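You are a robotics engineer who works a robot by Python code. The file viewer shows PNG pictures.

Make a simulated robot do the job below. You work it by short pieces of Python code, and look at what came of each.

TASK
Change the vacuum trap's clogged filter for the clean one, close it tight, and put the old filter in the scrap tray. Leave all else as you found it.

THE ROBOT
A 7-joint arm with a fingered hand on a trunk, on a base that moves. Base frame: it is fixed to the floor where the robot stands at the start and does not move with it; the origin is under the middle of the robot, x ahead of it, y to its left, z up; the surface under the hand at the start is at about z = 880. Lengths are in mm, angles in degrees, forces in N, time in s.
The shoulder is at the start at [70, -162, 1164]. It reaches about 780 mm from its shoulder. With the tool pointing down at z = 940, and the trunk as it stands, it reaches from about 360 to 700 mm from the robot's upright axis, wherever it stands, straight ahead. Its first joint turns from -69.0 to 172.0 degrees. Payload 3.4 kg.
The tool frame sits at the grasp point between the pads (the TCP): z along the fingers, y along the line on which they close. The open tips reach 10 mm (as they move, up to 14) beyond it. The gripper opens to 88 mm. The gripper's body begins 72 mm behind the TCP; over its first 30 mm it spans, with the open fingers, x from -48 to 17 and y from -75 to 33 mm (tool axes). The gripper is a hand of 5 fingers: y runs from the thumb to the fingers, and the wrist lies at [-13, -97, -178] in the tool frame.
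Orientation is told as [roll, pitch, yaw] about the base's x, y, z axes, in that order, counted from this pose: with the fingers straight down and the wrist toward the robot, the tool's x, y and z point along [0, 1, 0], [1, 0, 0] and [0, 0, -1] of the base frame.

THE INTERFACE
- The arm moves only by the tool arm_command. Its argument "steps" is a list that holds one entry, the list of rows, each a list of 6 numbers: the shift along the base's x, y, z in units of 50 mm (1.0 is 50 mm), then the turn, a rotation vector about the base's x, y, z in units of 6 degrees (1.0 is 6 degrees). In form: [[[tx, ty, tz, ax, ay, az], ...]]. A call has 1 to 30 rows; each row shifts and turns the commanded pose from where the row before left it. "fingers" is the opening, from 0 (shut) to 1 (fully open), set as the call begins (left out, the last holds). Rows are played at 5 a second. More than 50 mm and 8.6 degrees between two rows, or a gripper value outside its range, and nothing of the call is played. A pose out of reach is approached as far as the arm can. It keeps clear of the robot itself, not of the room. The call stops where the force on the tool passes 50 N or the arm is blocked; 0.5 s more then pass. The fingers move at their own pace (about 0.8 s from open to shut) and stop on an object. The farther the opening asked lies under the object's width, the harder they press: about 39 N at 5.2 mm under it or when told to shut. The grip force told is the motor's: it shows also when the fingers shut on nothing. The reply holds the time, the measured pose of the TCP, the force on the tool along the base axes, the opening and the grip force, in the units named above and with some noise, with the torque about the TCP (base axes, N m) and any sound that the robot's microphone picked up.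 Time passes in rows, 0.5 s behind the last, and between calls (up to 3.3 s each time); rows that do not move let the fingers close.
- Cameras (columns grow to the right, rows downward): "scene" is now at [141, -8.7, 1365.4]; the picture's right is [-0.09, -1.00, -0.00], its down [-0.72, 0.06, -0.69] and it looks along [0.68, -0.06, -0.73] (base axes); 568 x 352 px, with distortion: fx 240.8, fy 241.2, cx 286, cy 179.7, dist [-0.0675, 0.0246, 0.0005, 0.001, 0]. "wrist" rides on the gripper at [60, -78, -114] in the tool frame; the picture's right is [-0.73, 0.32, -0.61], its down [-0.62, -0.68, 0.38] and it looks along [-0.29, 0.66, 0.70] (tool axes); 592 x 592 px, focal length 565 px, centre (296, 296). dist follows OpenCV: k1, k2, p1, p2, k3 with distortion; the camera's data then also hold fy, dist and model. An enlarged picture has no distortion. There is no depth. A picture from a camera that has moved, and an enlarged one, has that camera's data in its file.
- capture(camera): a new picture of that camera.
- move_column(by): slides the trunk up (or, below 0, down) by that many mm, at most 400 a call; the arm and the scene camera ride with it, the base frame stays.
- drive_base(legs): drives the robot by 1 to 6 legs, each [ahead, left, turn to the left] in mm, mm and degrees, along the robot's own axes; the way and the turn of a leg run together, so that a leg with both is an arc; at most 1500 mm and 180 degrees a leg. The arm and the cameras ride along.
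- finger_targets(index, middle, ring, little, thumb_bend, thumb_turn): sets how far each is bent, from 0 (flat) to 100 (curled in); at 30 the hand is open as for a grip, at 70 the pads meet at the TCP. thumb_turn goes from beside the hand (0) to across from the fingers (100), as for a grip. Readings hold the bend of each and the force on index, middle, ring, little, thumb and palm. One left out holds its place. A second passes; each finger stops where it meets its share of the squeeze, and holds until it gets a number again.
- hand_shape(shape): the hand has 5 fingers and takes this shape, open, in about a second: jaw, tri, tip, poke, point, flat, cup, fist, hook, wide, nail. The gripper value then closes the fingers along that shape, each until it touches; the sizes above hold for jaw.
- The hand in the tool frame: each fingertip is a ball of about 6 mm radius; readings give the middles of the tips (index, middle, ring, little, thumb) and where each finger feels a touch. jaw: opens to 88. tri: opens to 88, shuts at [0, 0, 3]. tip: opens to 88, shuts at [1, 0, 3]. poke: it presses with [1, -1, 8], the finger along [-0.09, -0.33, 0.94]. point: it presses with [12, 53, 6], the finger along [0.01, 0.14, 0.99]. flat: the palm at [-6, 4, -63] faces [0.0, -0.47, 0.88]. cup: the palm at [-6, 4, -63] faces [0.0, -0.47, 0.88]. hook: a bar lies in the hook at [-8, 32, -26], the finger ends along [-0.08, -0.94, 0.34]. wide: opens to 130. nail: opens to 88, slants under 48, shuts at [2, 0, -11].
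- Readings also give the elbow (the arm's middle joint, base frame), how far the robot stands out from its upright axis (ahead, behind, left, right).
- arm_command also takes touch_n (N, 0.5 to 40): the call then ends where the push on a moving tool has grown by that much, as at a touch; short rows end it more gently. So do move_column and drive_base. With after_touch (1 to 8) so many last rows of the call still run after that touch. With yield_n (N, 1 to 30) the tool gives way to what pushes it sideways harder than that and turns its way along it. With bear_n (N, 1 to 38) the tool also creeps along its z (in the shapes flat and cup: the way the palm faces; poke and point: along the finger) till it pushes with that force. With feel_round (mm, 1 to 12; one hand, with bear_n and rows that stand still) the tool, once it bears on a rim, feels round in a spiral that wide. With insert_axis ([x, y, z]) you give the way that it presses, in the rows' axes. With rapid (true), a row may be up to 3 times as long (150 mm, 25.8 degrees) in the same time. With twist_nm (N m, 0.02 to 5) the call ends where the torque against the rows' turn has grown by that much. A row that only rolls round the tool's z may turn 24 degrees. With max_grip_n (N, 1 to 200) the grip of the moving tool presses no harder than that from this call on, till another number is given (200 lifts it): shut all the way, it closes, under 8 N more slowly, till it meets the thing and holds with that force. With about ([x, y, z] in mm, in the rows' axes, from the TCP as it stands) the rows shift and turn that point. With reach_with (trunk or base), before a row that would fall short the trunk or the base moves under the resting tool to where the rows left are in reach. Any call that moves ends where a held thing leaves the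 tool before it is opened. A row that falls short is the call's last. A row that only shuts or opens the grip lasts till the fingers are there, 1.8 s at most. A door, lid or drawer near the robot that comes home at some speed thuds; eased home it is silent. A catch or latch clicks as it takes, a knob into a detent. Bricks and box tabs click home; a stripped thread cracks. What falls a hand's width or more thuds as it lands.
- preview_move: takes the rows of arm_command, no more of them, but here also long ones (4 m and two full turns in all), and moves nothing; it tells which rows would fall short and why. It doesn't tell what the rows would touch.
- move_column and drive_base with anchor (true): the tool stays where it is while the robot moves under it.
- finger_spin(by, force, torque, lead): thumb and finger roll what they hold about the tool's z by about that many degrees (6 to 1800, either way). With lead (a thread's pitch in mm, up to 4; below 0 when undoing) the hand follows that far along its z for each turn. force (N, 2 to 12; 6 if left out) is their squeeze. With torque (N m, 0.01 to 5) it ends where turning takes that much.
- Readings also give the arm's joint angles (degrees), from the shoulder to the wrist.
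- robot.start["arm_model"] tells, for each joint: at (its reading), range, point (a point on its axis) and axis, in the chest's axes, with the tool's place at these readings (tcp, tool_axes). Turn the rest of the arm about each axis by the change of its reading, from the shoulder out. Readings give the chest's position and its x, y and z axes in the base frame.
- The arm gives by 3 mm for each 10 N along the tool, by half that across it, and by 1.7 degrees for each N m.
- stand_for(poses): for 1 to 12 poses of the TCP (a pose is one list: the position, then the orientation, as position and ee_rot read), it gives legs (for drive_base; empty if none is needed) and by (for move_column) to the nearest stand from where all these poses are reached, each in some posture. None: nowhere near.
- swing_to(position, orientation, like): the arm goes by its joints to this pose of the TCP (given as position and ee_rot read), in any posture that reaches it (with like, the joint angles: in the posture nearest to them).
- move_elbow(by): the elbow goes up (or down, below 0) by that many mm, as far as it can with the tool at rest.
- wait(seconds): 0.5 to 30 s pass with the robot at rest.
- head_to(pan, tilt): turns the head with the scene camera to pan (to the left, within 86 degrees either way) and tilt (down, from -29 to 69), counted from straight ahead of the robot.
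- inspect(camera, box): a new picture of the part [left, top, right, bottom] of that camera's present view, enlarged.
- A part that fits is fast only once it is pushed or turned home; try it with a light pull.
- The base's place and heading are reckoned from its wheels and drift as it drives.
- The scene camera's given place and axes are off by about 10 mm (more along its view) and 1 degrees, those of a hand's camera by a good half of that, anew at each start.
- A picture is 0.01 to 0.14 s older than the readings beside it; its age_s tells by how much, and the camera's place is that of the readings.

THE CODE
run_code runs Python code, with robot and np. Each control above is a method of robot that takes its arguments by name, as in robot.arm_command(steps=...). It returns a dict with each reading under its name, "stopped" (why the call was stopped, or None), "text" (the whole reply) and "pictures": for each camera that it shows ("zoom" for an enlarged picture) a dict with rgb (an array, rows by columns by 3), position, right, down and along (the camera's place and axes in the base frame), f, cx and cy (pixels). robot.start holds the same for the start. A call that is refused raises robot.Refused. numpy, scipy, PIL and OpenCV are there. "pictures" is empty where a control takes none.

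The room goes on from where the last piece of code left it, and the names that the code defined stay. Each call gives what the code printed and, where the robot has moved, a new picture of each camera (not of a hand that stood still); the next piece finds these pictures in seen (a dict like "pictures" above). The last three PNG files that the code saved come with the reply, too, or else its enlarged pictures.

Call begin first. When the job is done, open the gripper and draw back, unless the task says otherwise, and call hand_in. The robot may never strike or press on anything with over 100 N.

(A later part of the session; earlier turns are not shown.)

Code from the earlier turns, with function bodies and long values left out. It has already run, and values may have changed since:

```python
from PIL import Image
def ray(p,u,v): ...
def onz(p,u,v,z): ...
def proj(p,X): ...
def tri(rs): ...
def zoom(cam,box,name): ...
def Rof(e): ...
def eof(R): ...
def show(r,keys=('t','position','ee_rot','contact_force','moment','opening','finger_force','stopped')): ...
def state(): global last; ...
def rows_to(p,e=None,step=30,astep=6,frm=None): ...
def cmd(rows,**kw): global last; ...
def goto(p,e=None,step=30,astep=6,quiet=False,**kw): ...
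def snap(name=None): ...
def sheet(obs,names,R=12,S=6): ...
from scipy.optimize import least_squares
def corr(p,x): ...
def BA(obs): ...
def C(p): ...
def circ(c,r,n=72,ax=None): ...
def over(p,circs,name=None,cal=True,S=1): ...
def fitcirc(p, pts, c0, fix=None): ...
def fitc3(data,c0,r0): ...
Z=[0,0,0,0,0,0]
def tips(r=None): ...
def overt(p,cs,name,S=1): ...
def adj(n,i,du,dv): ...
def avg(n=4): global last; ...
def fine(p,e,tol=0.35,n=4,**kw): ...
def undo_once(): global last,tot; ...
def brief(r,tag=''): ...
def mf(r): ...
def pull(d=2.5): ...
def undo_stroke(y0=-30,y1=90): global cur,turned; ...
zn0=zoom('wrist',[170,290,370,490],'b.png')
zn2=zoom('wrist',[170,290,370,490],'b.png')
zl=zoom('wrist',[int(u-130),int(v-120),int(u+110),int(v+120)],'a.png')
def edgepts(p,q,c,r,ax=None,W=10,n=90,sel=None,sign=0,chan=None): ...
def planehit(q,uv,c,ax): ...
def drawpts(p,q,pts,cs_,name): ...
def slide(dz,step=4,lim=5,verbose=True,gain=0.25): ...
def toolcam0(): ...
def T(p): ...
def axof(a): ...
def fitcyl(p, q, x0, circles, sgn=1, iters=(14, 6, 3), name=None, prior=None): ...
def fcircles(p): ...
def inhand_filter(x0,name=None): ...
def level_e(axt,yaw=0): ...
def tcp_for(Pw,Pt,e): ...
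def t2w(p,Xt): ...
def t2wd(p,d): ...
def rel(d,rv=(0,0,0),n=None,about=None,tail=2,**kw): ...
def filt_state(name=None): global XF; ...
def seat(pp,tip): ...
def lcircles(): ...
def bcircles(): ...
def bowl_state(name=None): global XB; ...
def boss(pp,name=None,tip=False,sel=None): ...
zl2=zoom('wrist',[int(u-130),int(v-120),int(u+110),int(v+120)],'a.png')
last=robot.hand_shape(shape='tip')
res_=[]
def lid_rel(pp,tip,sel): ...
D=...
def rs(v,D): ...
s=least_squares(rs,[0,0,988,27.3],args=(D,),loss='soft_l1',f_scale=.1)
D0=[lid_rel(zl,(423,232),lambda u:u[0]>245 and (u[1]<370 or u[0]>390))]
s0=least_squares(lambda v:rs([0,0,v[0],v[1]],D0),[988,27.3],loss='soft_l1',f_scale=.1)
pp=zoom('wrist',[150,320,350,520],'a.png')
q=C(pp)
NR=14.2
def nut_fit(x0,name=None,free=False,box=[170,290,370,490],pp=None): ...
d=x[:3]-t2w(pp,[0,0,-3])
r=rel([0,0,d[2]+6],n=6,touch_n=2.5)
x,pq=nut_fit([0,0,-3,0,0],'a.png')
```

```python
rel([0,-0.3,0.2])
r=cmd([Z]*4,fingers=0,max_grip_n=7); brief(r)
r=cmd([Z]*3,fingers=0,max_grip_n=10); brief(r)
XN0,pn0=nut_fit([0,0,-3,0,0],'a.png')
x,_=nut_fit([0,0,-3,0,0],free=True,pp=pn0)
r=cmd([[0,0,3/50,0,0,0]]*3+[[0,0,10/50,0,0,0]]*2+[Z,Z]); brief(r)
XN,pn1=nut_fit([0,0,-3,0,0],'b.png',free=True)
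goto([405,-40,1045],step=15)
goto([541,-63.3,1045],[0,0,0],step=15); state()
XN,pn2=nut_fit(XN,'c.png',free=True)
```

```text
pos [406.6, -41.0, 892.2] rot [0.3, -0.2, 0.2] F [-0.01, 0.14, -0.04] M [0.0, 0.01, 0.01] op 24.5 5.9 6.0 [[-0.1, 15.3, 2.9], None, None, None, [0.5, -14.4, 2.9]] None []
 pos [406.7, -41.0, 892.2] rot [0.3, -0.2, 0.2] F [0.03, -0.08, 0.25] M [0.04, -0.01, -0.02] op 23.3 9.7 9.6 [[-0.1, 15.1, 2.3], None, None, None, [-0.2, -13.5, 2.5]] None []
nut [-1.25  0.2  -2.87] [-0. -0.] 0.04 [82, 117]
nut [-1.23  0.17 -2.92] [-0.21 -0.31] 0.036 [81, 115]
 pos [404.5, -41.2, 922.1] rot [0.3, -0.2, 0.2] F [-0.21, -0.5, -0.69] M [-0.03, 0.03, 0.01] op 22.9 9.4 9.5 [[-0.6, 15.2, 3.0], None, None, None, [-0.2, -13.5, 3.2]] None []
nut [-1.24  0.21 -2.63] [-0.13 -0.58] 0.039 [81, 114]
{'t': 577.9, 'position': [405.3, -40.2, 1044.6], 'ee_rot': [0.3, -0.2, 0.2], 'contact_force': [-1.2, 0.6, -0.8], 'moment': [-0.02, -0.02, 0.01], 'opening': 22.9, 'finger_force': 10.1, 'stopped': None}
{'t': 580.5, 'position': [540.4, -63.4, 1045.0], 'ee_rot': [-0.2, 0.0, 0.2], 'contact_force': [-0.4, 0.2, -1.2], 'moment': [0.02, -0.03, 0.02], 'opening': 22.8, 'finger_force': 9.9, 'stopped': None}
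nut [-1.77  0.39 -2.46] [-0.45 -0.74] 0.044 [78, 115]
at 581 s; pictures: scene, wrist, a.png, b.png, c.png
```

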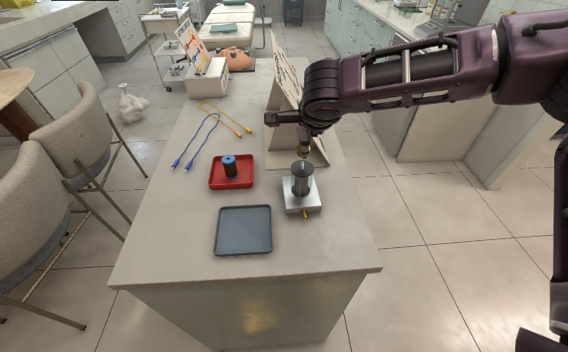

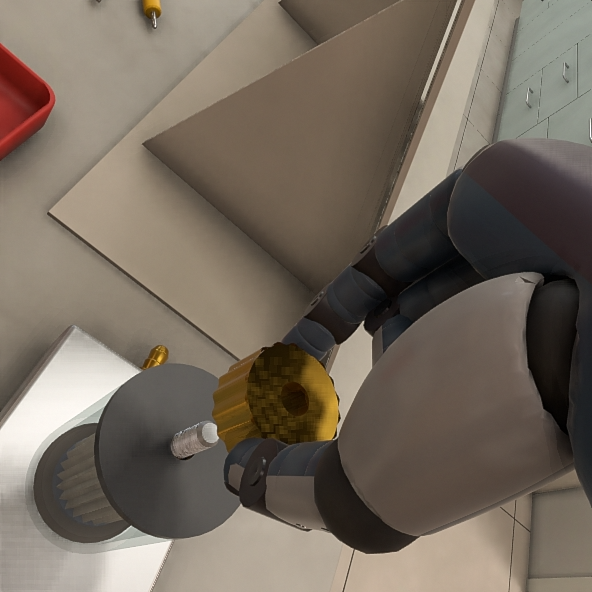

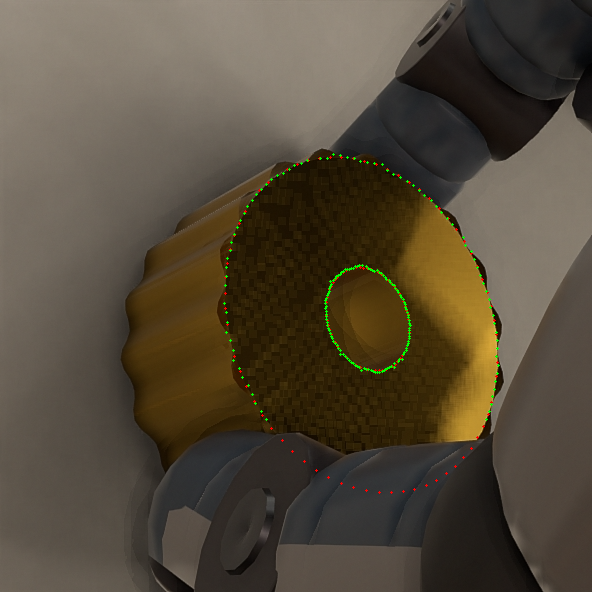

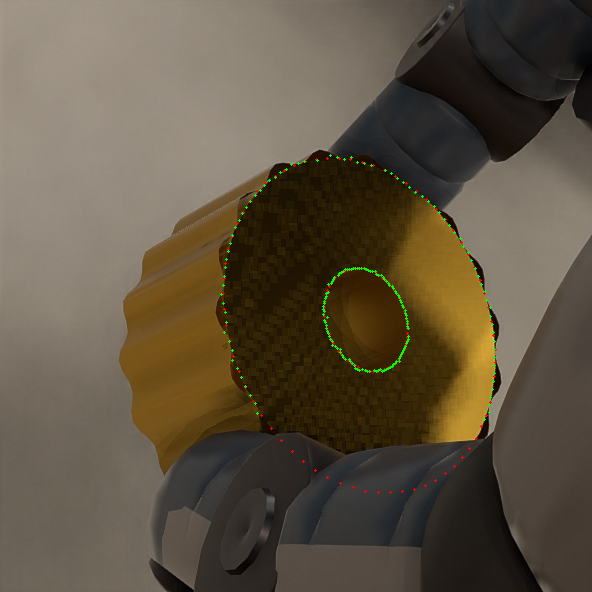

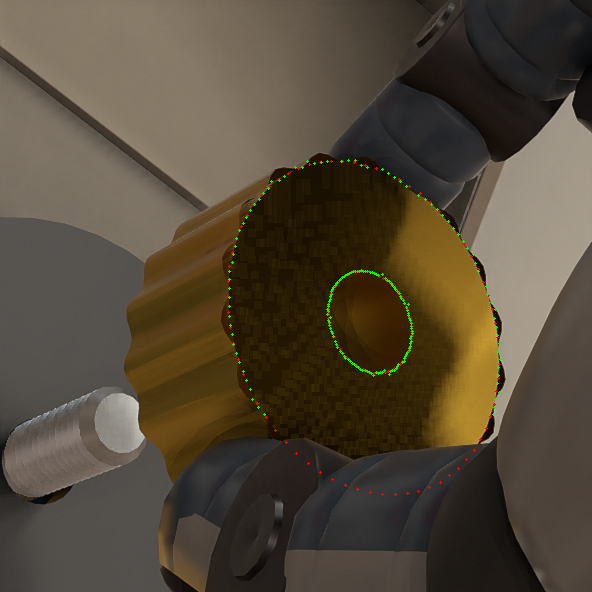

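```python
tip=onz(C(pn2),119,422,1006.5); nb=t2w(pn2,XN[:3]+axof(XN[3:])*15); print(tip,nb,t2w(pn2,[0,0,0]))
d=tip-nb
rel([d[0],d[1],-8]); rel([0,0,d[2]+8+4],n=4)
XN,pn3=nut_fit(XN,'a.png',free=True)
nb=t2w(pn3,XN[:3]+axof(XN[3:])*15); print('nut bottom',nb)
pp=zoom('wrist',[30,320,290,580],'b.png')
c=boss(pp,'c.png',sel=lambda u:u[0]<170)
```

```text
[ 539.99  -63.57 1006.5 ] [ 540.32  -64.48 1031.79] [ 540.12  -62.55 1044.32]
nut [-1.32  0.01 -2.87] [ 0.13 -0.97] 0.035 [76, 119]
nut bottom [ 541.01  -64.56 1011.89]
boss [541.06 -64.84 909.28] 0.0419212749237623 [54]
at 583 s; pictures: scene, wrist, a.png, b.png, c.png
```

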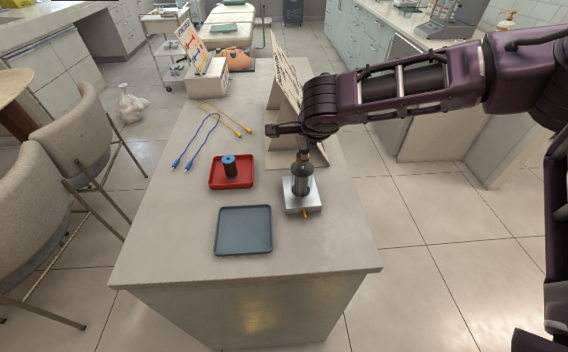

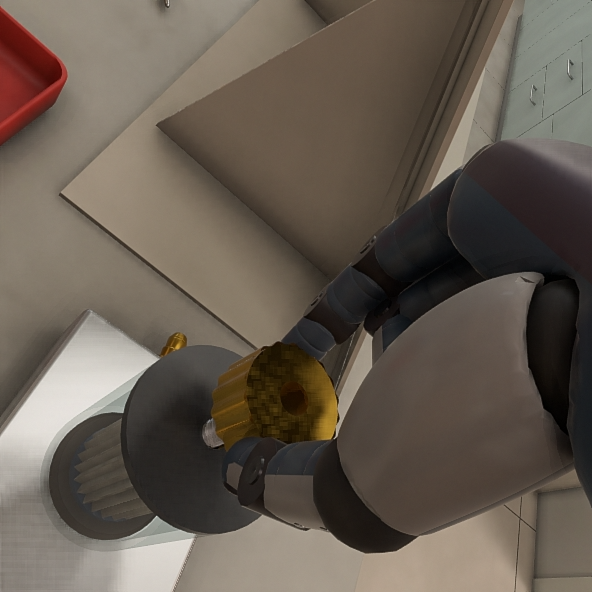

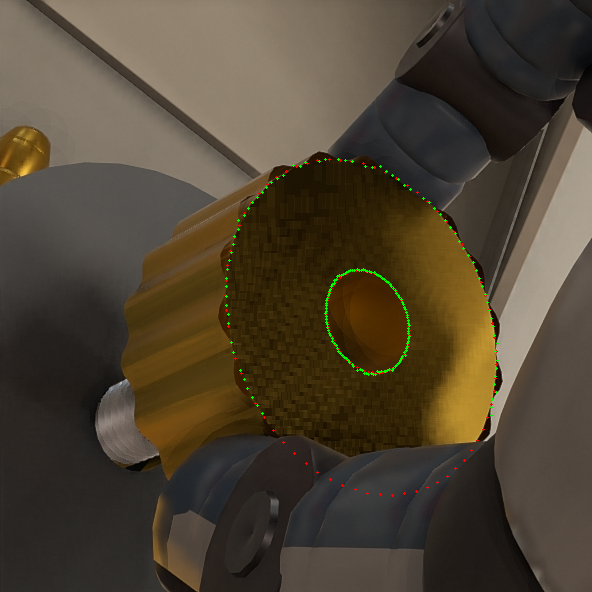

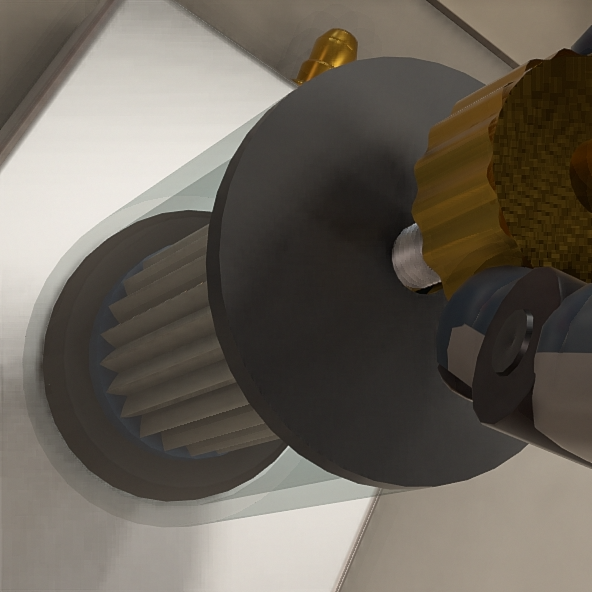

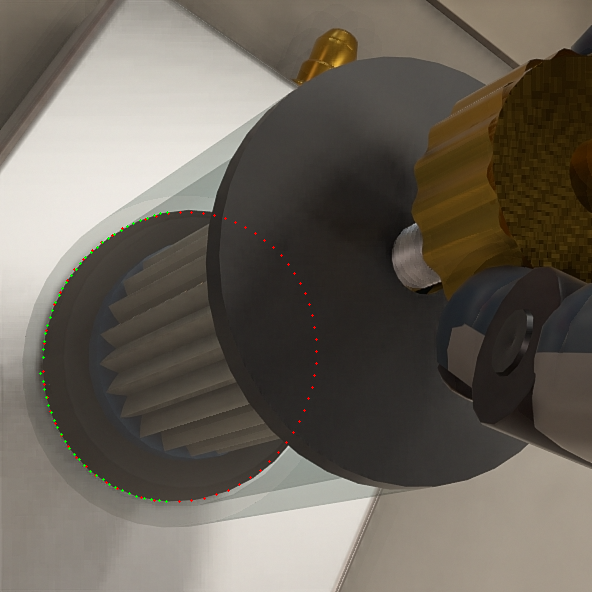

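```python
ok=slide(-24,step=1.5,lim=1.5)
XN,pn4=nut_fit(XN,'a.png',free=True)
print('nut top',t2w(pn4,XN[:3]))
Image.fromarray(np.hstack([zn0['rgb'],pn4['rgb']])).save('b.png')
```

```text
[541.8, -62.6, 1021.9] [-0.09 -0.07 -0.43] 22.9 None []
[540.6, -62.8, 1019.1] [ 0.28  0.06 -0.67] 22.9 None []
[541.7, -61.5, 1019.3] [ 0.03  0.39 -0.77] 22.9 None []
[541.3, -62.1, 1017.9] [-0.7   0.11  0.63] 22.8 None []
[541.3, -62.3, 1015.2] [-0.4  -0.1  -0.68] 22.8 None []
[541.5, -62.4, 1015.1] [-0.2   0.07 -0.47] 22.8 None []
[541.5, -62.2, 1013.3] [-0.53 -0.48 -0.92] 22.4 None []
[540.8, -62.9, 1011.3] [-1.69 -1.08  0.15] 22.9 None []
[541.4, -62.5, 1009.2] [ 0.09 -0.69 -0.27] 22.7 None []
[541.8, -62.3, 1007.0] [-0.52 -0.01 -0.87] 22.6 None []
[540.9, -62.8, 1005.8] [-0.6   0.06  0.51] 22.5 None []
[540.8, -63.0, 1005.8] [-0.91 -0.2   0.21] 23.4 None []
[540.9, -63.7, 1005.8] [-0.35 -0.29  4.23] 23.7 None []
LIMIT
nut [-0.66 -0.04 -3.9 ] [ 0.23 -0.34] 0.038 [77, 109]
nut top [ 539.5   -63.57 1008.59]
at 598 s; pictures: scene, wrist, a.png, b.png
```

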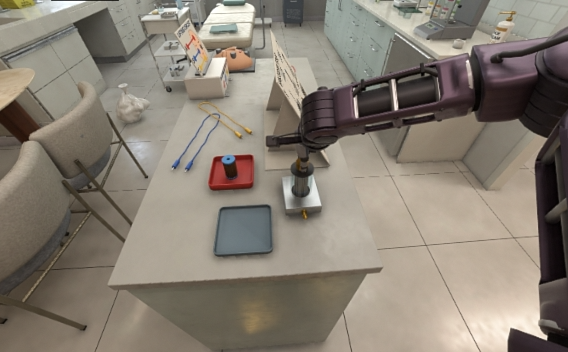

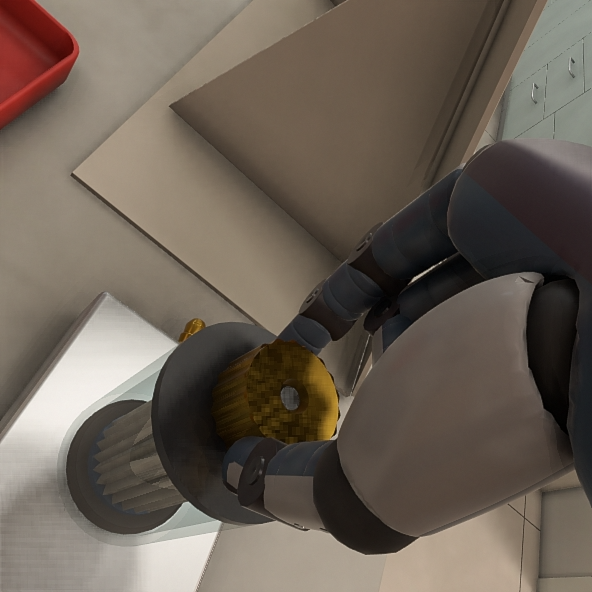

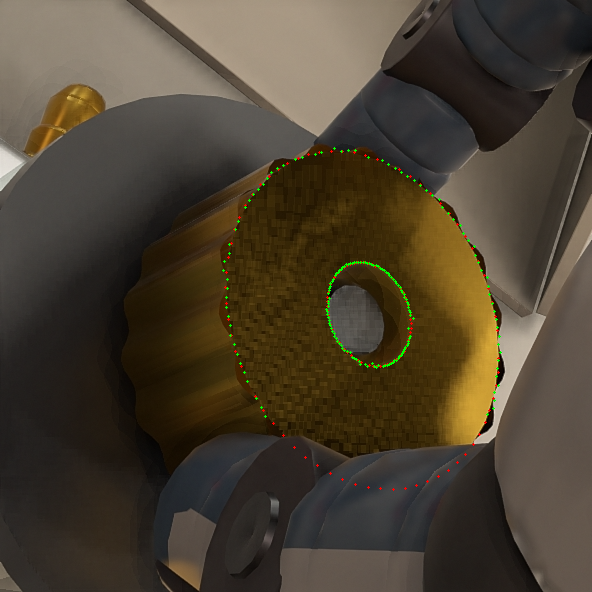

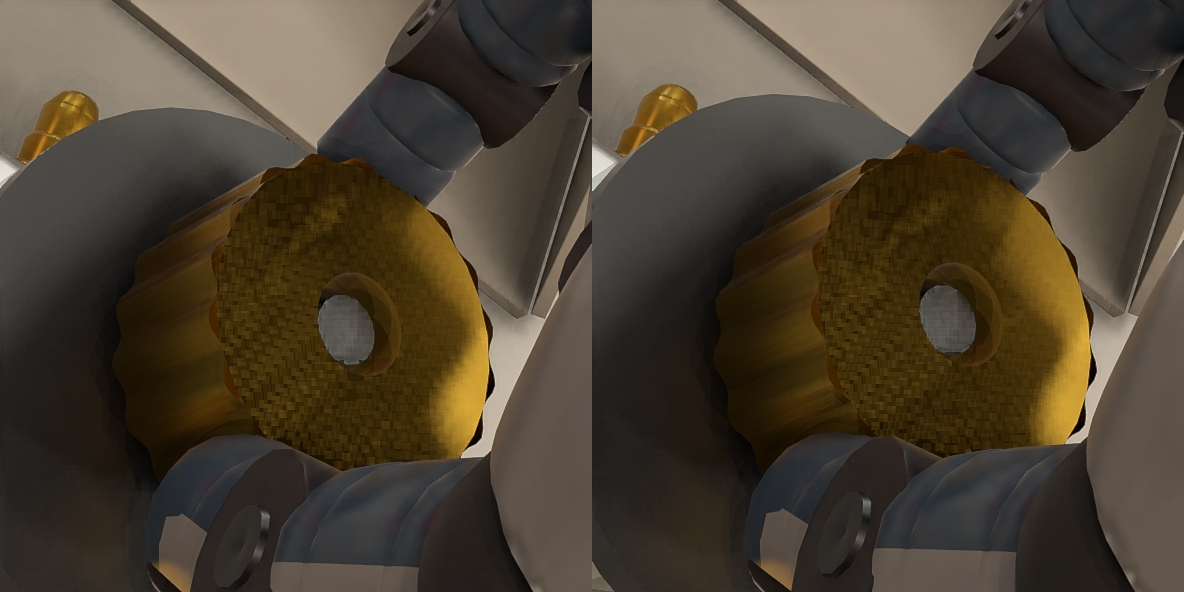

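```python
def snd(r): return [l for l in r['text'].split('\n') if 'sound' in l or 'heard' in l or 'click' in l or 'crack' in l]
r=cmd([[0,0,-0.03/50,0,0,-5/6]]*6+[Z,Z],twist_nm=0.2); brief(r,'first')
cur=-30; tin=30
def tight_stroke(y0=80,y1=-30,push=1.5,tw=0.2,grip=10):
    global cur,tin
    cmd([[0,0,0,0,0,0]],fingers=0.46)
    n=6
    r=cmd([[0,0,0,0,0,(y0-cur)/n/6]]*n+[Z]); cur=y0
    if r['stopped']: brief(r,'STOP');return 'stop'
    # centre on the nut by the wrist picture
    x,pp=nut_fit(XN*[1,1,1,0,0])
    d=t2wd(pp,x[:3]-np.array([-0.8,0,-3.8]))
    if np.linalg.norm(d)>4: print('odd fit',d);return 'stop'
    if np.linalg.norm(d)>0.6: rel(d,n=1,tail=1)
    r=cmd([Z]*2,fingers=0,max_grip_n=grip); g=r
    if r['stopped'] or not 19<r['opening']<30: brief(r,'BADGRIP');return 'stop'
    n=10
    r=cmd([[0,0,-push/50,0,0,0]]+[[0,0,-1.25*(y0-y1)/360/50/n,0,0,(y1-y0)/n/6]]*n+[Z,Z],twist_nm=tw); t=r
    tin+=y0-r['ee_rot'][2]; cur=r['ee_rot'][2] if r['stopped'] else y1
    print(round(tin),'grip',g['position'],mf(g),'| turn',t['position'],t['ee_rot'],mf(t),'Mz',t['moment'][2],t['stopped'],snd(t))
    if r['stopped']: return 'stop'
    return 'ok'
ims=[]
for k in range(3):
    s=tight_stroke()
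    ims.append(robot.inspect(camera='wrist',box=[240,345,340,445])['pictures']['zoom']['rgb'][::2,::2])
    if s!='ok': break
Image.fromarray(np.hstack(ims)).save('a.png')
```

```text
first pos [540.7, -63.1, 1004.3] rot [0.1, -0.1, -30.0] F [0.66, -0.23, 3.28] M [-0.01, -0.02, 0.03] op 23.3 10.4 9.9 [[0.0, 14.7, 3.4], None, None, None, [-0.1, -14.2, 2.2]] None []
nut [-1.33 -1.99 -5.54] [-0.  0.] 0.04 [63, 110]
140 grip [541.5, -64.1, 1004.6] [-0.28  0.85  0.12] | turn [540.9, -64.6, 1004.3] [-0.1, -0.1, -30.1] [1.23 0.22 1.98] Mz 0.03 None []
nut [ 0.27 -0.34 -5.65] [-0.01 -0.  ] 0.038 [71, 108]
250 grip [538.0, -63.8, 1005.2] [0.05 1.01 0.03] | turn [540.1, -64.3, 1002.1] [-0.3, 0.1, -30.3] [2.18 2.25 0.21] Mz 0.03 None []
nut [-1.81  1.17 -4.07] [-0. -0.] 0.034 [68, 115]
360 grip [539.6, -63.5, 1004.7] [0.13 0.57 0.18] | turn [541.2, -64.6, 1003.1] [0.2, 0.0, -30.1] [ 0.58 -0.14  3.44] Mz 0.01 None []
at 625 s; pictures: scene, wrist, a.png
```

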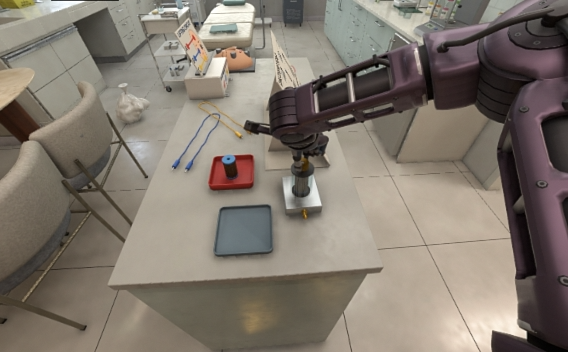

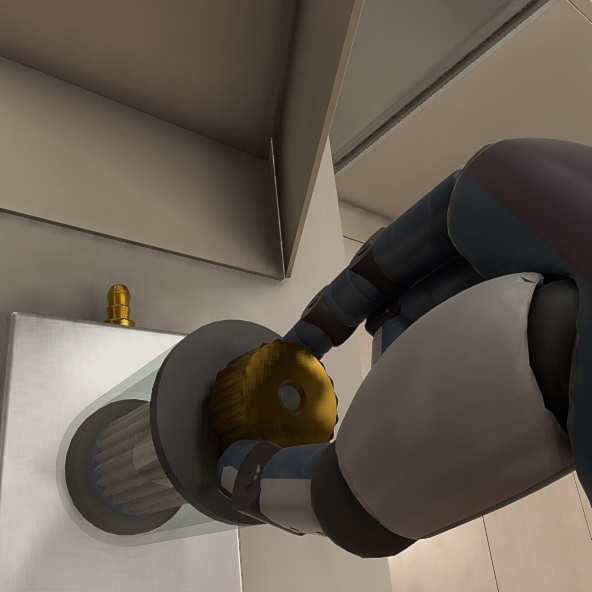

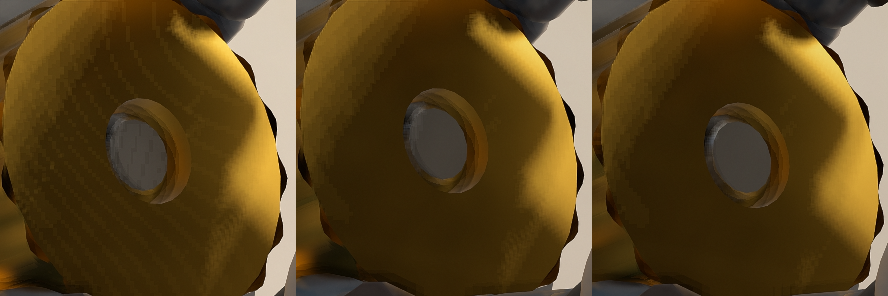

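```python
ims=[]
for k in range(7):
    s=tight_stroke(push=0.5)
    ims.append(robot.inspect(camera='wrist',box=[240,345,340,445])['pictures']['zoom']['rgb'][::2,::2])
    if s!='ok': break
while len(ims)<8: ims.append(ims[0]*0)
Image.fromarray(np.vstack([np.hstack(ims[:4]),np.hstack(ims[4:8])])).save('a.png')
```

```text
nut [-0.56 -0.49 -4.73] [-0. -0.] 0.031 [67, 115]
471 grip [541.5, -63.9, 1002.9] [ 0.52  1.16 -0.06] | turn [540.7, -64.3, 1002.6] [0.0, 0.3, -30.3] [ 1.11 -0.75  0.38] Mz 0.05 None []
nut [-0.58  0.42 -4.66] [ 0. -0.] 0.038 [75, 109]
581 grip [539.3, -62.8, 1002.6] [0.22 0.79 0.  ] | turn [541.2, -63.6, 1002.4] [0.0, 0.1, -30.6] [ 2.42 -0.29 -0.07] Mz -0.02 None []
nut [-0.75 -0.3  -3.8 ] [-0. -0.] 0.04 [66, 99]
692 grip [540.2, -63.8, 1002.3] [-0.19  0.09 -0.08] | turn [540.9, -63.8, 1002.4] [0.1, -0.1, -30.2] [ 2.58  0.73 -0.08] Mz -0.01 None []
nut [-0.11 -1.87 -5.15] [-0.  0.] 0.051 [46, 108]
802 grip [540.4, -65.7, 1003.4] [0.21 0.61 0.09] | turn [538.9, -64.9, 1003.5] [0.0, 0.1, -30.5] [-0.38  2.63 -0.32] Mz 0.04 None []
nut [-1.97  1.83 -1.14] [-0. -0.] 0.054 [72, 110]
912 grip [541.8, -64.8, 1000.4] [ 0.09 -0.53  0.1 ] | turn [541.4, -63.6, 999.1] [0.0, 0.0, -30.2] [-0.2  -0.26  1.43] Mz 0.04 None []
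nut [-0.76  0.11 -5.01] [-0. -0.] 0.037 [81, 95]
1022 grip [540.0, -62.7, 1000.9] [0.   0.25 0.1 ] | turn [540.2, -64.0, 1000.0] [0.1, 0.1, -30.1] [ 0.64 -0.64 -0.03] Mz 0.05 None []
nut [-0.39  0.14 -3.92] [-0.  0.] 0.04 [70, 86]
1133 grip [542.0, -63.8, 1000.9] [ 0.21  0.3  -0.06] | turn [542.3, -64.0, 1000.7] [-0.1, -0.1, -30.3] [-0.26 -0.94  0.22] Mz 0.01 None []
at 683 s; pictures: scene, wrist, a.png
```

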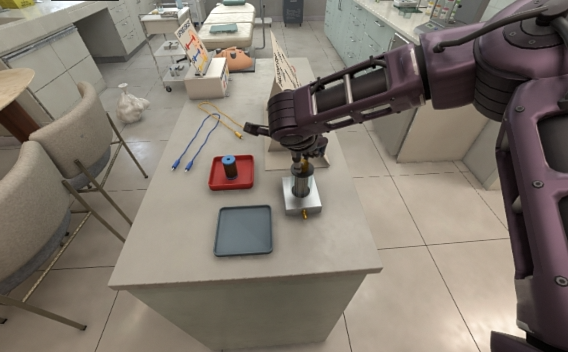

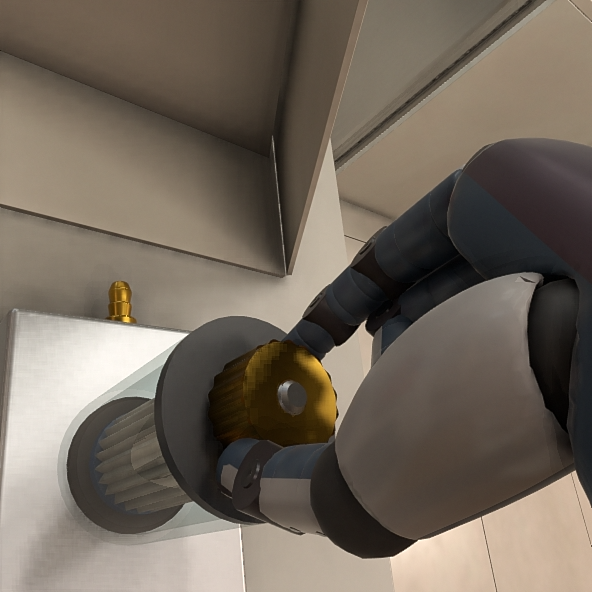

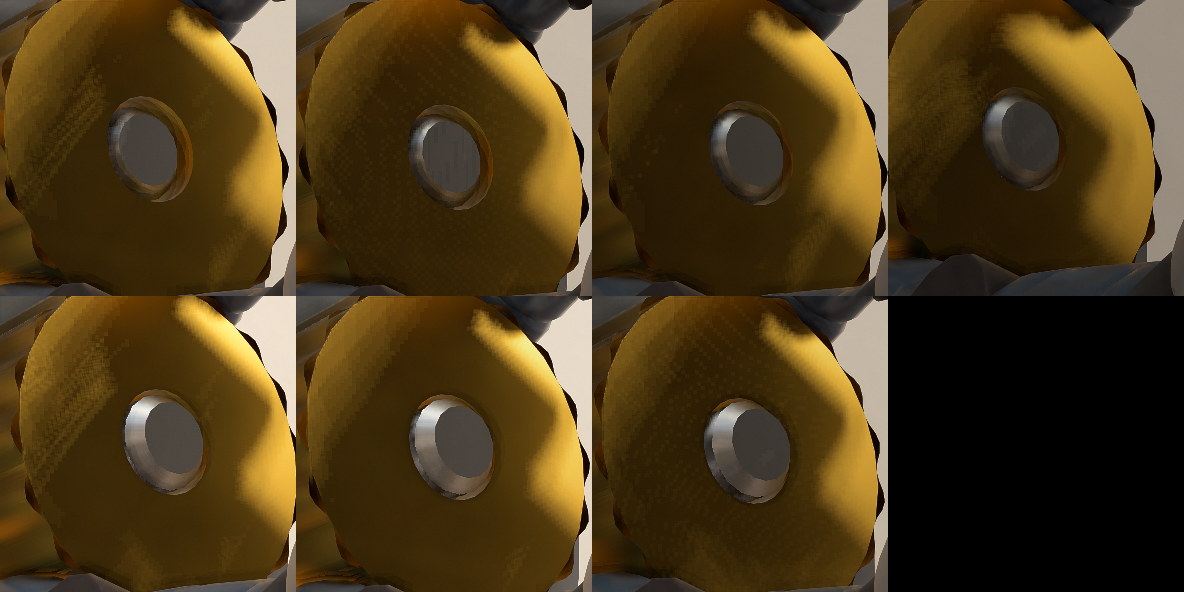

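```python
ims=[]
for k in range(6):
    s=tight_stroke(push=0.3,tw=0.15)
    ims.append(robot.inspect(camera='wrist',box=[240,345,340,445])['pictures']['zoom']['rgb'][::2,::2])
    if s!='ok': break
print(last['text'])
while len(ims)<8: ims.append(ims[0]*0)
Image.fromarray(np.vstack([np.hstack(ims[:4]),np.hstack(ims[4:8])])).save('a.png')
```

```text
nut [-0.23 -0.28 -4.81] [-0.01  0.  ] 0.082 [70, 98]
1243 grip [539.9, -63.2, 1001.9] [-0.48  0.71  0.19] | turn [539.6, -64.1, 1001.1] [0.0, 0.1, -30.3] [1.89 0.34 0.09] Mz 0.0 None []
nut [-0.11 -2.   -5.55] [-0.    0.01] 0.121 [66, 90]
1353 grip [539.9, -65.2, 1001.6] [ 0.08  0.71 -0.22] | turn [540.4, -64.8, 1002.2] [0.0, -0.2, -30.3] [ 0.    3.76 -0.19] Mz 0.05 None []
nut [-1.63  0.8  -2.71] [-0.01  0.01] 0.148 [69, 76]
1464 grip [540.0, -65.0, 1000.9] [-0.38  0.63  0.18] | turn [540.6, -64.3, 1001.8] [-0.1, -0.1, -30.5] [0.68 3.46 0.  ] Mz 0.07 None []
nut [ 0.18  0.48 -4.38] [-0. -0.] 0.123 [68, 76]
1574 grip [539.1, -63.6, 1002.1] [-0.04  0.8  -0.07] | turn [538.6, -68.9, 1002.3] [-0.1, -0.6, -30.5] [-2.31 -5.12  0.13] Mz 0.13 None []
nut [ 0.18 -0.39 -4.7 ] [-0.  0.] 0.116 [63, 79]
1610 grip [538.3, -64.9, 1001.8] [ 0.06  1.24 -0.03] | turn [535.2, -58.4, 1002.3] [0.3, 0.1, 43.8] [-3.   7.5 -0.4] Mz 0.09 stopped in row 6: the torque grew by the amount asked; the commanded pose is now the measured one []
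t: 726.7
position: [535.2, -58.4, 1002.3]
ee_rot: [0.3, 0.1, 43.8]
contact_force: [-3.0, 7.5, -0.4]
moment: [0.07, -0.02, 0.09]
opening: 23.4
finger_force: 10.0
shape: tip
bend: [60.0, 100.0, 100.0, 100.0, 60.0, 99.0]
finger forces: [11.4, 0.0, 0.0, 0.1, 6.5, 0.1]
fingertips: [[1.0, 15.5, 3.9], [-7.1, -2.9, -49.3], [-20.7, -3.7, -55.0], [-30.7, -4.5, -59.1], [4.1, -15.2, 1.6]]
touch: [[-0.9, 13.9, 2.9], -, -, -, [2.1, -10.7, 1.9]]
joint angles: [112.6, 38.0, -118.6, 101.9, 92.1, -37.7, 21.4]
elbow: [312.5, -332.3, 1247.4]
joints allow a turn about the tool's z of: [120.0, -70.0]
trunk travel left (down, up): [-649.0, 291.0]
robot x, y, heading: [-0.7, 0.5, -0.1]
stands out: [586.0, 261.0, 261.0, 407.0]
chest position: [0.9, -1.2, 1161.7]
chest axes: [[1.0, 0.0, -0.0007], [0.0, 1.0, 0.0006], [0.0007, -0.0006, 1.0]]
head pan, tilt: [-4.9, 46.6]
stopped in row 6: the torque grew by the amount asked; the commanded pose is now the measured one
at 727 s; pictures: scene, wrist, a.png
```

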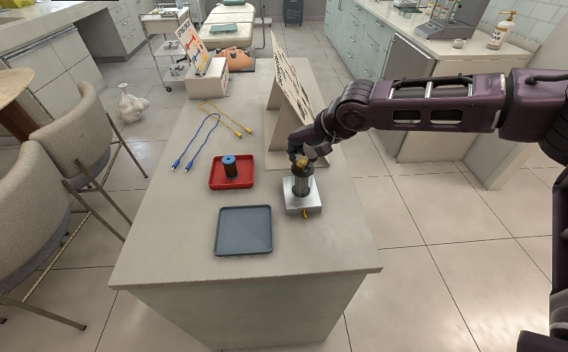

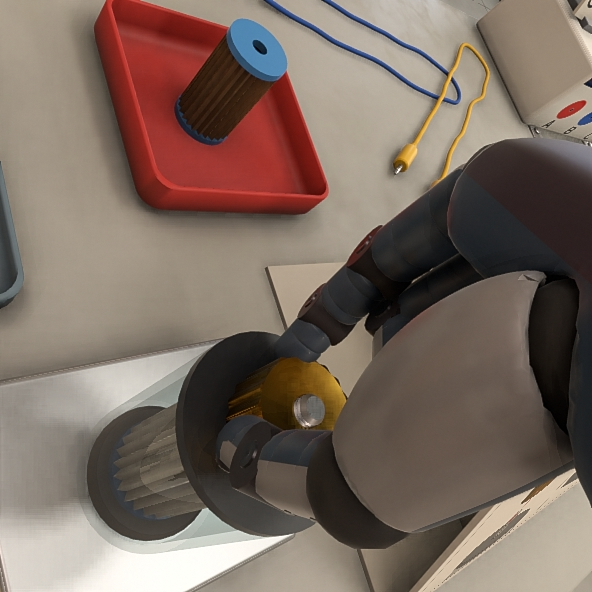

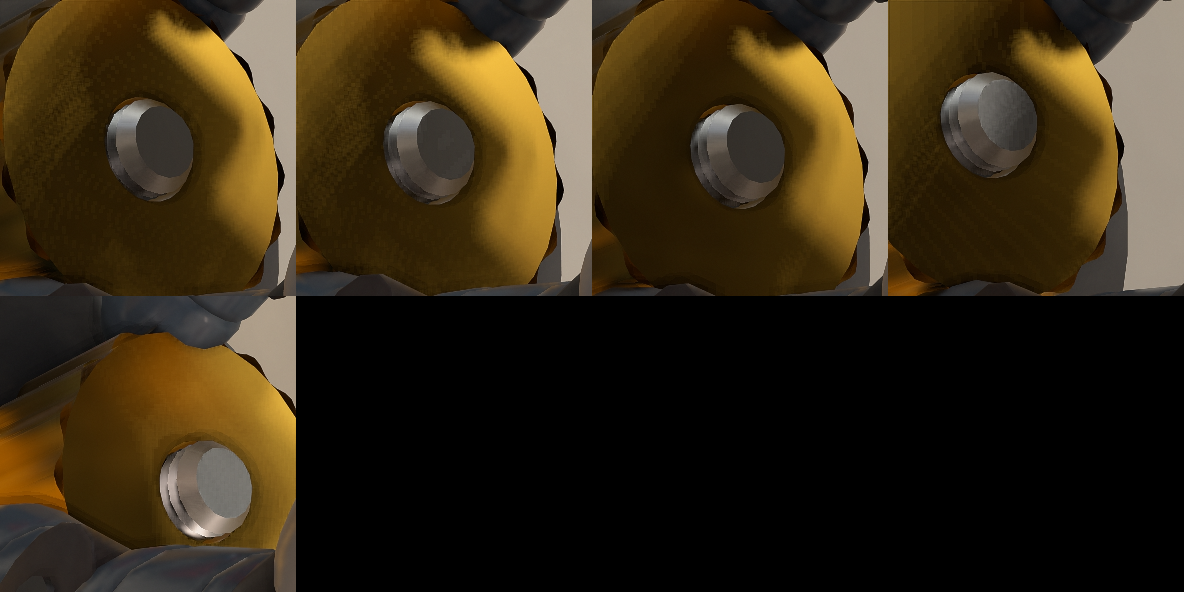

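```python
r=cmd([Z]*4,fingers=0.6); brief(r)
rel([0,0,30])
goto([540.1,-63.8,1035],[0,0,20])
last=robot.hand_shape(shape='tri'); cmd([Z]*2,fingers=0.52)
goto([540.3,-63.8,1012],[0,0,20],step=8)
r=goto([540.3,-63.8,1000.5],[0,0,20],step=4,touch_n=3); state()
x,pp=nut_fit([-0.8,0,-3,0,0],'b.png')
zt2=zoom('wrist',[200,310,370,480],'a.png')
```

```text
pos [535.0, -58.5, 1001.9] rot [0.6, 0.0, 43.8] F [-0.23, 0.51, 0.57] M [0.01, 0.02, 0.01] op 52.4 0.0 0.0 None None []
{'t': 732.6, 'position': [541.7, -64.5, 1038.5], 'ee_rot': [0.4, 0.1, 19.8], 'contact_force': [-0.2, -0.4, -0.1], 'moment': [-0.01, 0.0, 0.0], 'opening': 52.3, 'finger_force': 0.1, 'stopped': None}
{'t': 736.4, 'position': [538.5, -61.8, 1010.6], 'ee_rot': [-0.1, -0.1, 20.0], 'contact_force': [0.2, -0.6, 0.9], 'moment': [0.01, -0.01, 0.04], 'opening': 45.1, 'finger_force': 0.0, 'stopped': None}
{'t': 737.5, 'position': [539.8, -65.9, 999.4], 'ee_rot': [-0.2, -0.1, 20.0], 'contact_force': [-0.7, 0.1, 0.3], 'moment': [-0.01, 0.0, 0.01], 'opening': 45.1, 'finger_force': 0.1, 'stopped': None}
nut [ 1.05  0.16 -3.79] [-0. -0.] 0.065 [77, 93]
at 738 s; pictures: scene, wrist, b.png, a.png
```

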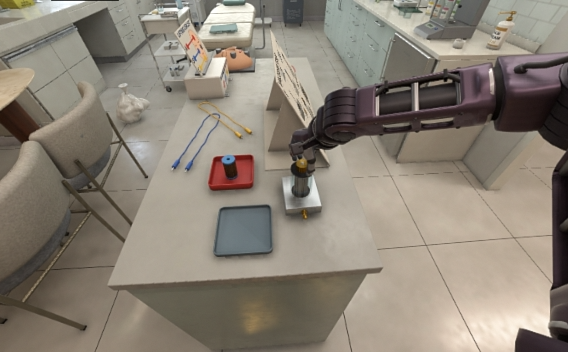

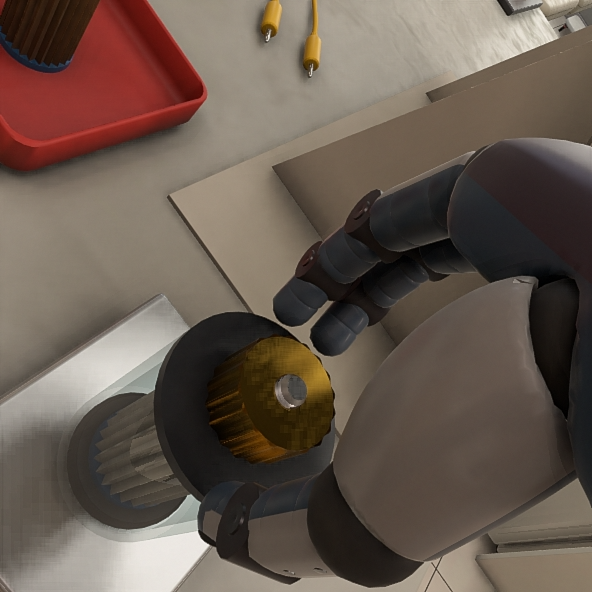

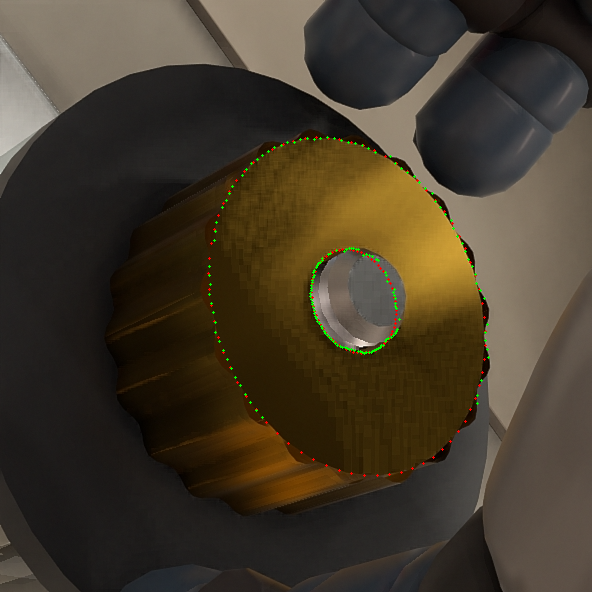

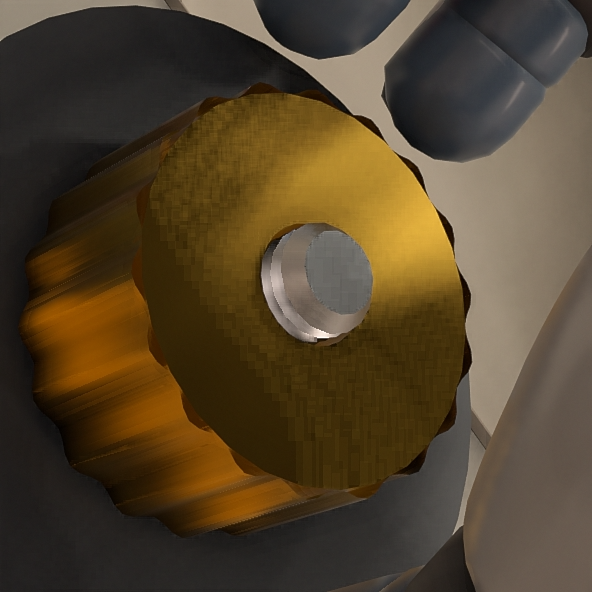

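```python
d=t2wd(pp,x[:3]-np.array([-0.5,-0.5,-3.6])); rel(d,n=1)
r=cmd([Z]*4,fingers=0,max_grip_n=8); brief(r)
r=cmd([Z]*3,fingers=0,max_grip_n=30); brief(r)
def mz(n=5):
    global last
    M=[];F=[]
    for _ in range(n):
        last=robot.wait(seconds=0.5);M.append(last['moment']);F.append(mf(last))
    return np.mean(M,0),np.mean(F,0)
print(mz(3))
ims=[robot.inspect(camera='wrist',box=[200,310,370,480])['pictures']['zoom']['rgb']]
for k in range(5):
    r=cmd([[0,0,0,0,0,-1.5/6]]*2+[Z],twist_nm=0.3)
    M,F=mz(3); print(last['ee_rot'],last['position'],M,F,last['touch'],r['stopped'],snd(r))
    if M[2]>0.35 or r['stopped']: break
ims.append(robot.inspect(camera='wrist',box=[200,310,370,480])['pictures']['zoom']['rgb'])
Image.fromarray(np.hstack(ims)).save('a.png')
```

```text
pos [540.7, -63.5, 999.8] rot [-0.2, 0.0, 19.9] F [0.13, -0.06, 0.05] M [-0.01, 0.01, -0.03] op 24.4 1.7 5.0 [[5.2, 13.1, 3.0], [-4.0, 14.0, 2.4], None, None, [0.1, -14.6, 2.3]] None []
 pos [541.0, -62.8, 1000.5] rot [-0.2, -0.1, 19.8] F [-0.22, -1.44, 0.2] M [-0.04, 0.0, -0.08] op 16.5 13.1 30.1 [[7.2, 12.3, 2.9], [-4.2, 14.0, 3.0], None, None, [0.4, -14.7, 2.6]] None []
(array([0.  , 0.01, 0.11]), array([ 0.17, -0.68,  0.51]))
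[-0.2, -0.1, 16.8] [542.9, -67.2, 1001.0] [ 0.   -0.05  0.08] [-0.85 -2.6   0.29] [[4.6, 14.9, 3.3], [-4.7, 7.9, 5.9], None, None, [2.6, -13.9, 1.8]] None []
[-0.5, -0.1, 13.9] [542.6, -67.8, 1003.3] [-0.04 -0.08  0.02] [ 2.39 -8.75  2.17] [[7.3, 14.2, 3.4], [-5.4, 4.9, 4.9], None, None, [-0.8, -10.5, 0.9]] None []
[-0.1, -0.2, 11.1] [543.4, -67.4, 1002.3] [-0.04 -0.05  0.12] [ 0.95 -8.96  3.06] [[6.5, 14.9, 3.0], [-3.0, 5.2, 4.4], None, None, [-0.4, -11.7, 0.8]] None []
[0.0, -0.1, 8.1] [540.1, -66.6, 1002.2] [-0.   -0.05  0.14] [-0.53 -9.5   4.61] [[7.0, 15.3, 3.0], [-3.9, 5.0, 4.4], None, None, [1.8, -10.9, 1.1]] None []
[0.1, -0.1, 4.5] [543.9, -68.0, 1004.4] [ 0.   -0.02 -0.07] [ 5.17 -9.23  6.98] [[8.1, 1.7, 3.7], None, None, None, None] None []
at 756 s; pictures: scene, wrist, a.png
```

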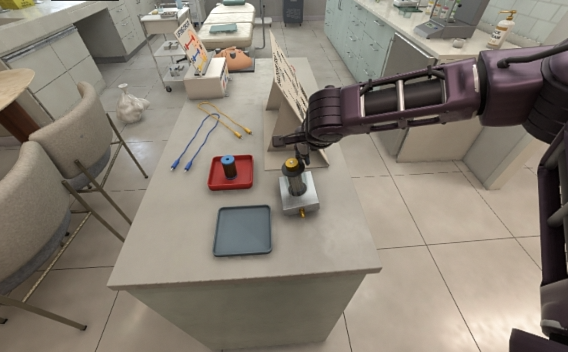

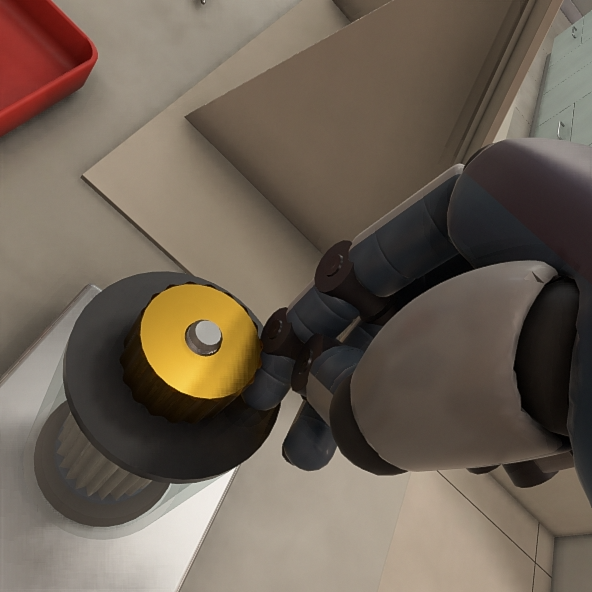

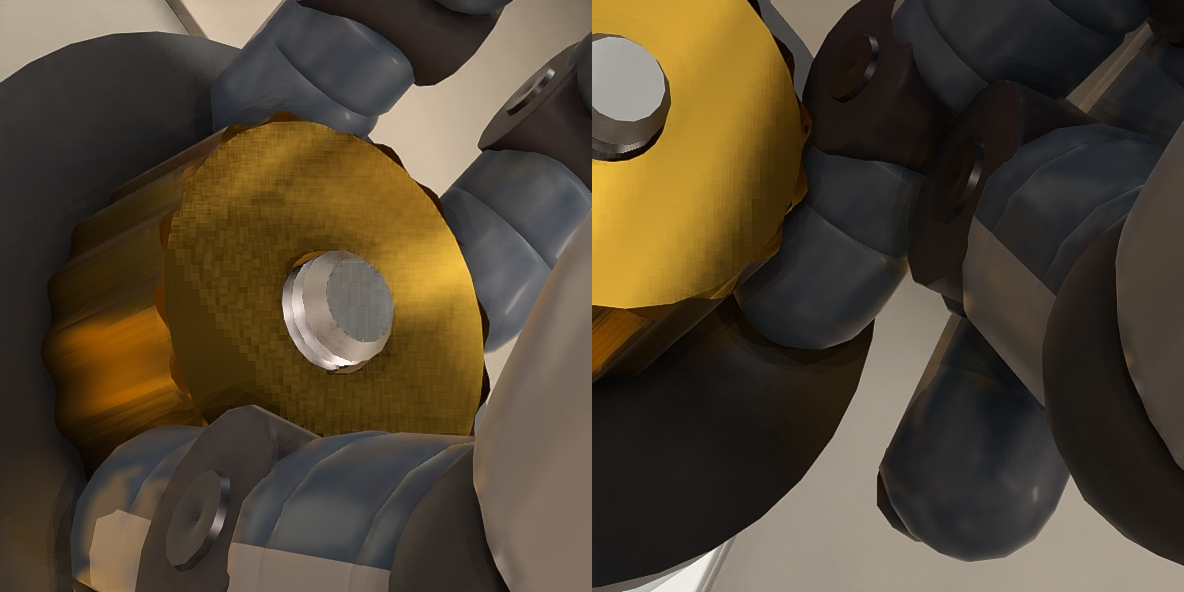

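```python
zs=zoom('scene',[262,140,346,222],'a.png')
r=cmd([Z]*2); brief(r); print(r['fingertips'],r['bend'])
for k in range(6):
    r=cmd([[0.15/50,-1/50,-0.25/50,0,0,0]]*2+[Z,Z]); brief(r)
    if abs(mf(r)[1])<1.5 or np.linalg.norm(mf(r))>22: break
zs=zoom('scene',[262,140,346,222],'b.png')
```

```text
pos [545.7, -70.1, 1005.2] rot [-0.1, -0.2, 4.3] F [5.82, -8.8, 7.35] M [-0.05, 0.02, -0.02] op 0.0 8.4 0.0 [[8.9, 2.4, 0.1], None, None, None, None] stopped in row 2: the held thing left the tool; the commanded pose is now the measured one []
[[7.3, -1.4, -0.1], [-8.6, -9.2, -3.8], [-20.7, -3.6, -55.1], [-30.2, -3.9, -58.7], [1.1, 13.3, -5.8]] [73.0, 77.0, 100.0, 100.0, 84.0, 100.0]
 pos [545.8, -72.4, 1004.7] rot [-0.1, -0.3, 4.3] F [2.86, -7.7, -0.3] M [-0.01, -0.03, -0.03] op 0.0 9.0 0.1 [[10.5, 1.8, 1.6], None, None, None, None] None []
 pos [546.3, -72.6, 1003.3] rot [-0.1, -0.2, 4.3] F [1.81, -6.54, -1.98] M [-0.02, 0.0, -0.02] op 0.0 8.3 0.0 [[10.4, 1.9, 0.0], None, None, None, None] None []
 pos [546.2, -75.4, 1003.0] rot [-0.1, -0.2, 4.3] F [1.56, -6.86, -2.1] M [-0.06, 0.03, 0.01] op 0.0 0.0 0.0 None None []
 pos [548.1, -77.1, 1000.8] rot [-0.1, -0.2, 4.3] F [1.09, -6.72, -1.84] M [-0.03, -0.01, 0.01] op 0.0 0.0 0.0 None None []
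 pos [546.8, -79.5, 1000.9] rot [-0.1, -0.1, 4.2] F [2.48, -7.42, -2.56] M [-0.07, -0.02, -0.01] op 0.0 8.7 0.1 [[10.2, 2.5, 1.0], None, None, None, None] None []
 pos [545.7, -81.9, 1000.9] rot [-0.1, -0.1, 4.2] F [1.57, -6.95, -1.92] M [-0.08, -0.01, -0.06] op 0.0 8.7 0.0 [[10.5, 1.9, 0.9], None, None, None, None] None []
at 762 s; pictures: scene, wrist, a.png, b.png
```

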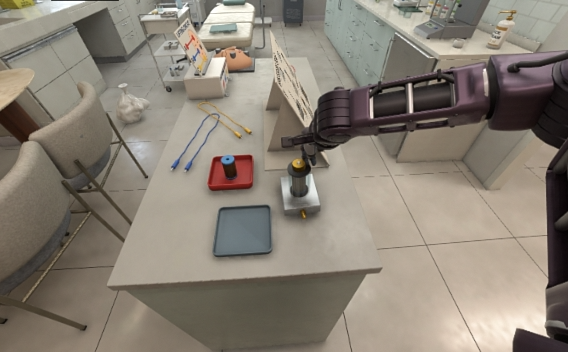

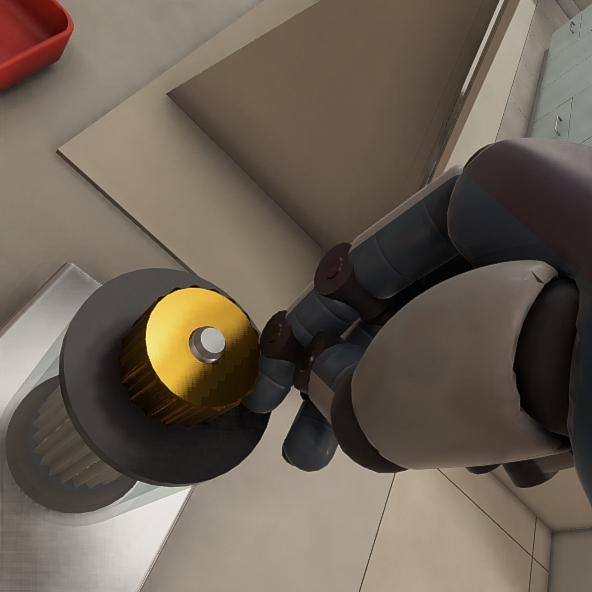

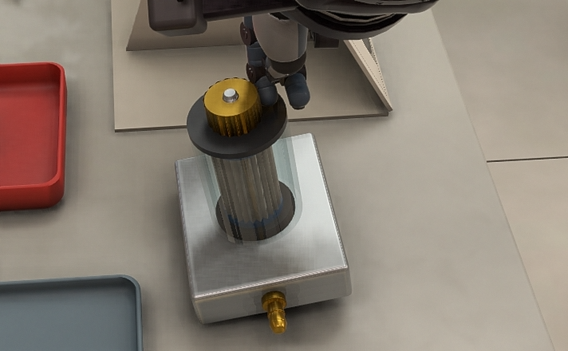

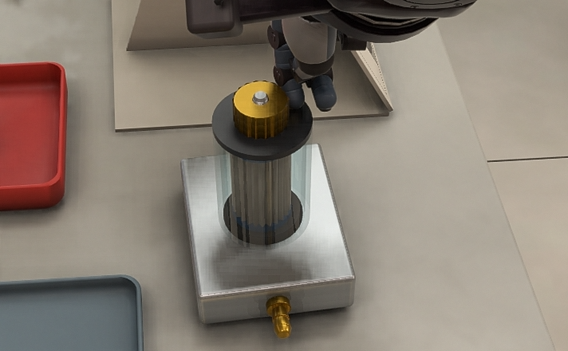

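```python
for k in range(10):
    r=cmd([[0.1/50,-0.75/50,-0.15/50,0,0,0]]*2+[Z,Z]); brief(r)
    if abs(mf(r)[1])<1.0 or np.linalg.norm(mf(r))>22: break
r=rel([0,-4,0.5],n=3); brief(r)
zs=zoom('scene',[262,140,346,222],'b.png')
```

```text
pos [546.9, -84.1, 1000.9] rot [-0.1, -0.1, 4.2] F [1.35, -6.58, -2.35] M [-0.08, 0.0, -0.03] op 0.0 8.4 0.1 [[10.0, 2.1, 1.1], None, None, None, None] None []
 pos [547.3, -86.7, 999.1] rot [-0.2, 0.0, 4.3] F [1.04, -7.79, -2.99] M [-0.03, 0.02, 0.0] op 0.0 8.6 0.0 [[9.6, 2.0, -0.2], None, None, None, None] None []
 pos [547.5, -87.5, 999.2] rot [-0.1, -0.1, 4.2] F [1.33, -6.4, -2.65] M [-0.03, -0.02, 0.01] op 0.0 7.8 0.1 [[11.2, 2.0, 0.7], None, None, None, None] None []
 pos [547.3, -87.5, 999.4] rot [-0.1, -0.1, 4.3] F [1.12, -4.64, -2.2] M [-0.01, -0.03, 0.02] op 0.0 6.4 0.0 [[8.4, 1.7, -0.2], None, None, None, None] None []
 pos [547.2, -87.7, 999.5] rot [0.0, -0.1, 4.3] F [1.36, -2.77, -0.76] M [0.0, -0.01, 0.0] op 0.0 0.0 0.1 None None []
 pos [547.5, -87.9, 999.1] rot [0.1, -0.1, 4.4] F [0.07, -0.77, 0.08] M [0.02, -0.02, -0.01] op 0.0 0.1 0.0 None None []
 pos [547.4, -92.6, 1002.2] rot [0.0, -0.1, 4.5] F [0.14, -0.16, 0.2] M [0.0, 0.0, -0.02] op 0.0 0.1 0.0 None None []
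at 768 s; pictures: scene, wrist, b.png
```

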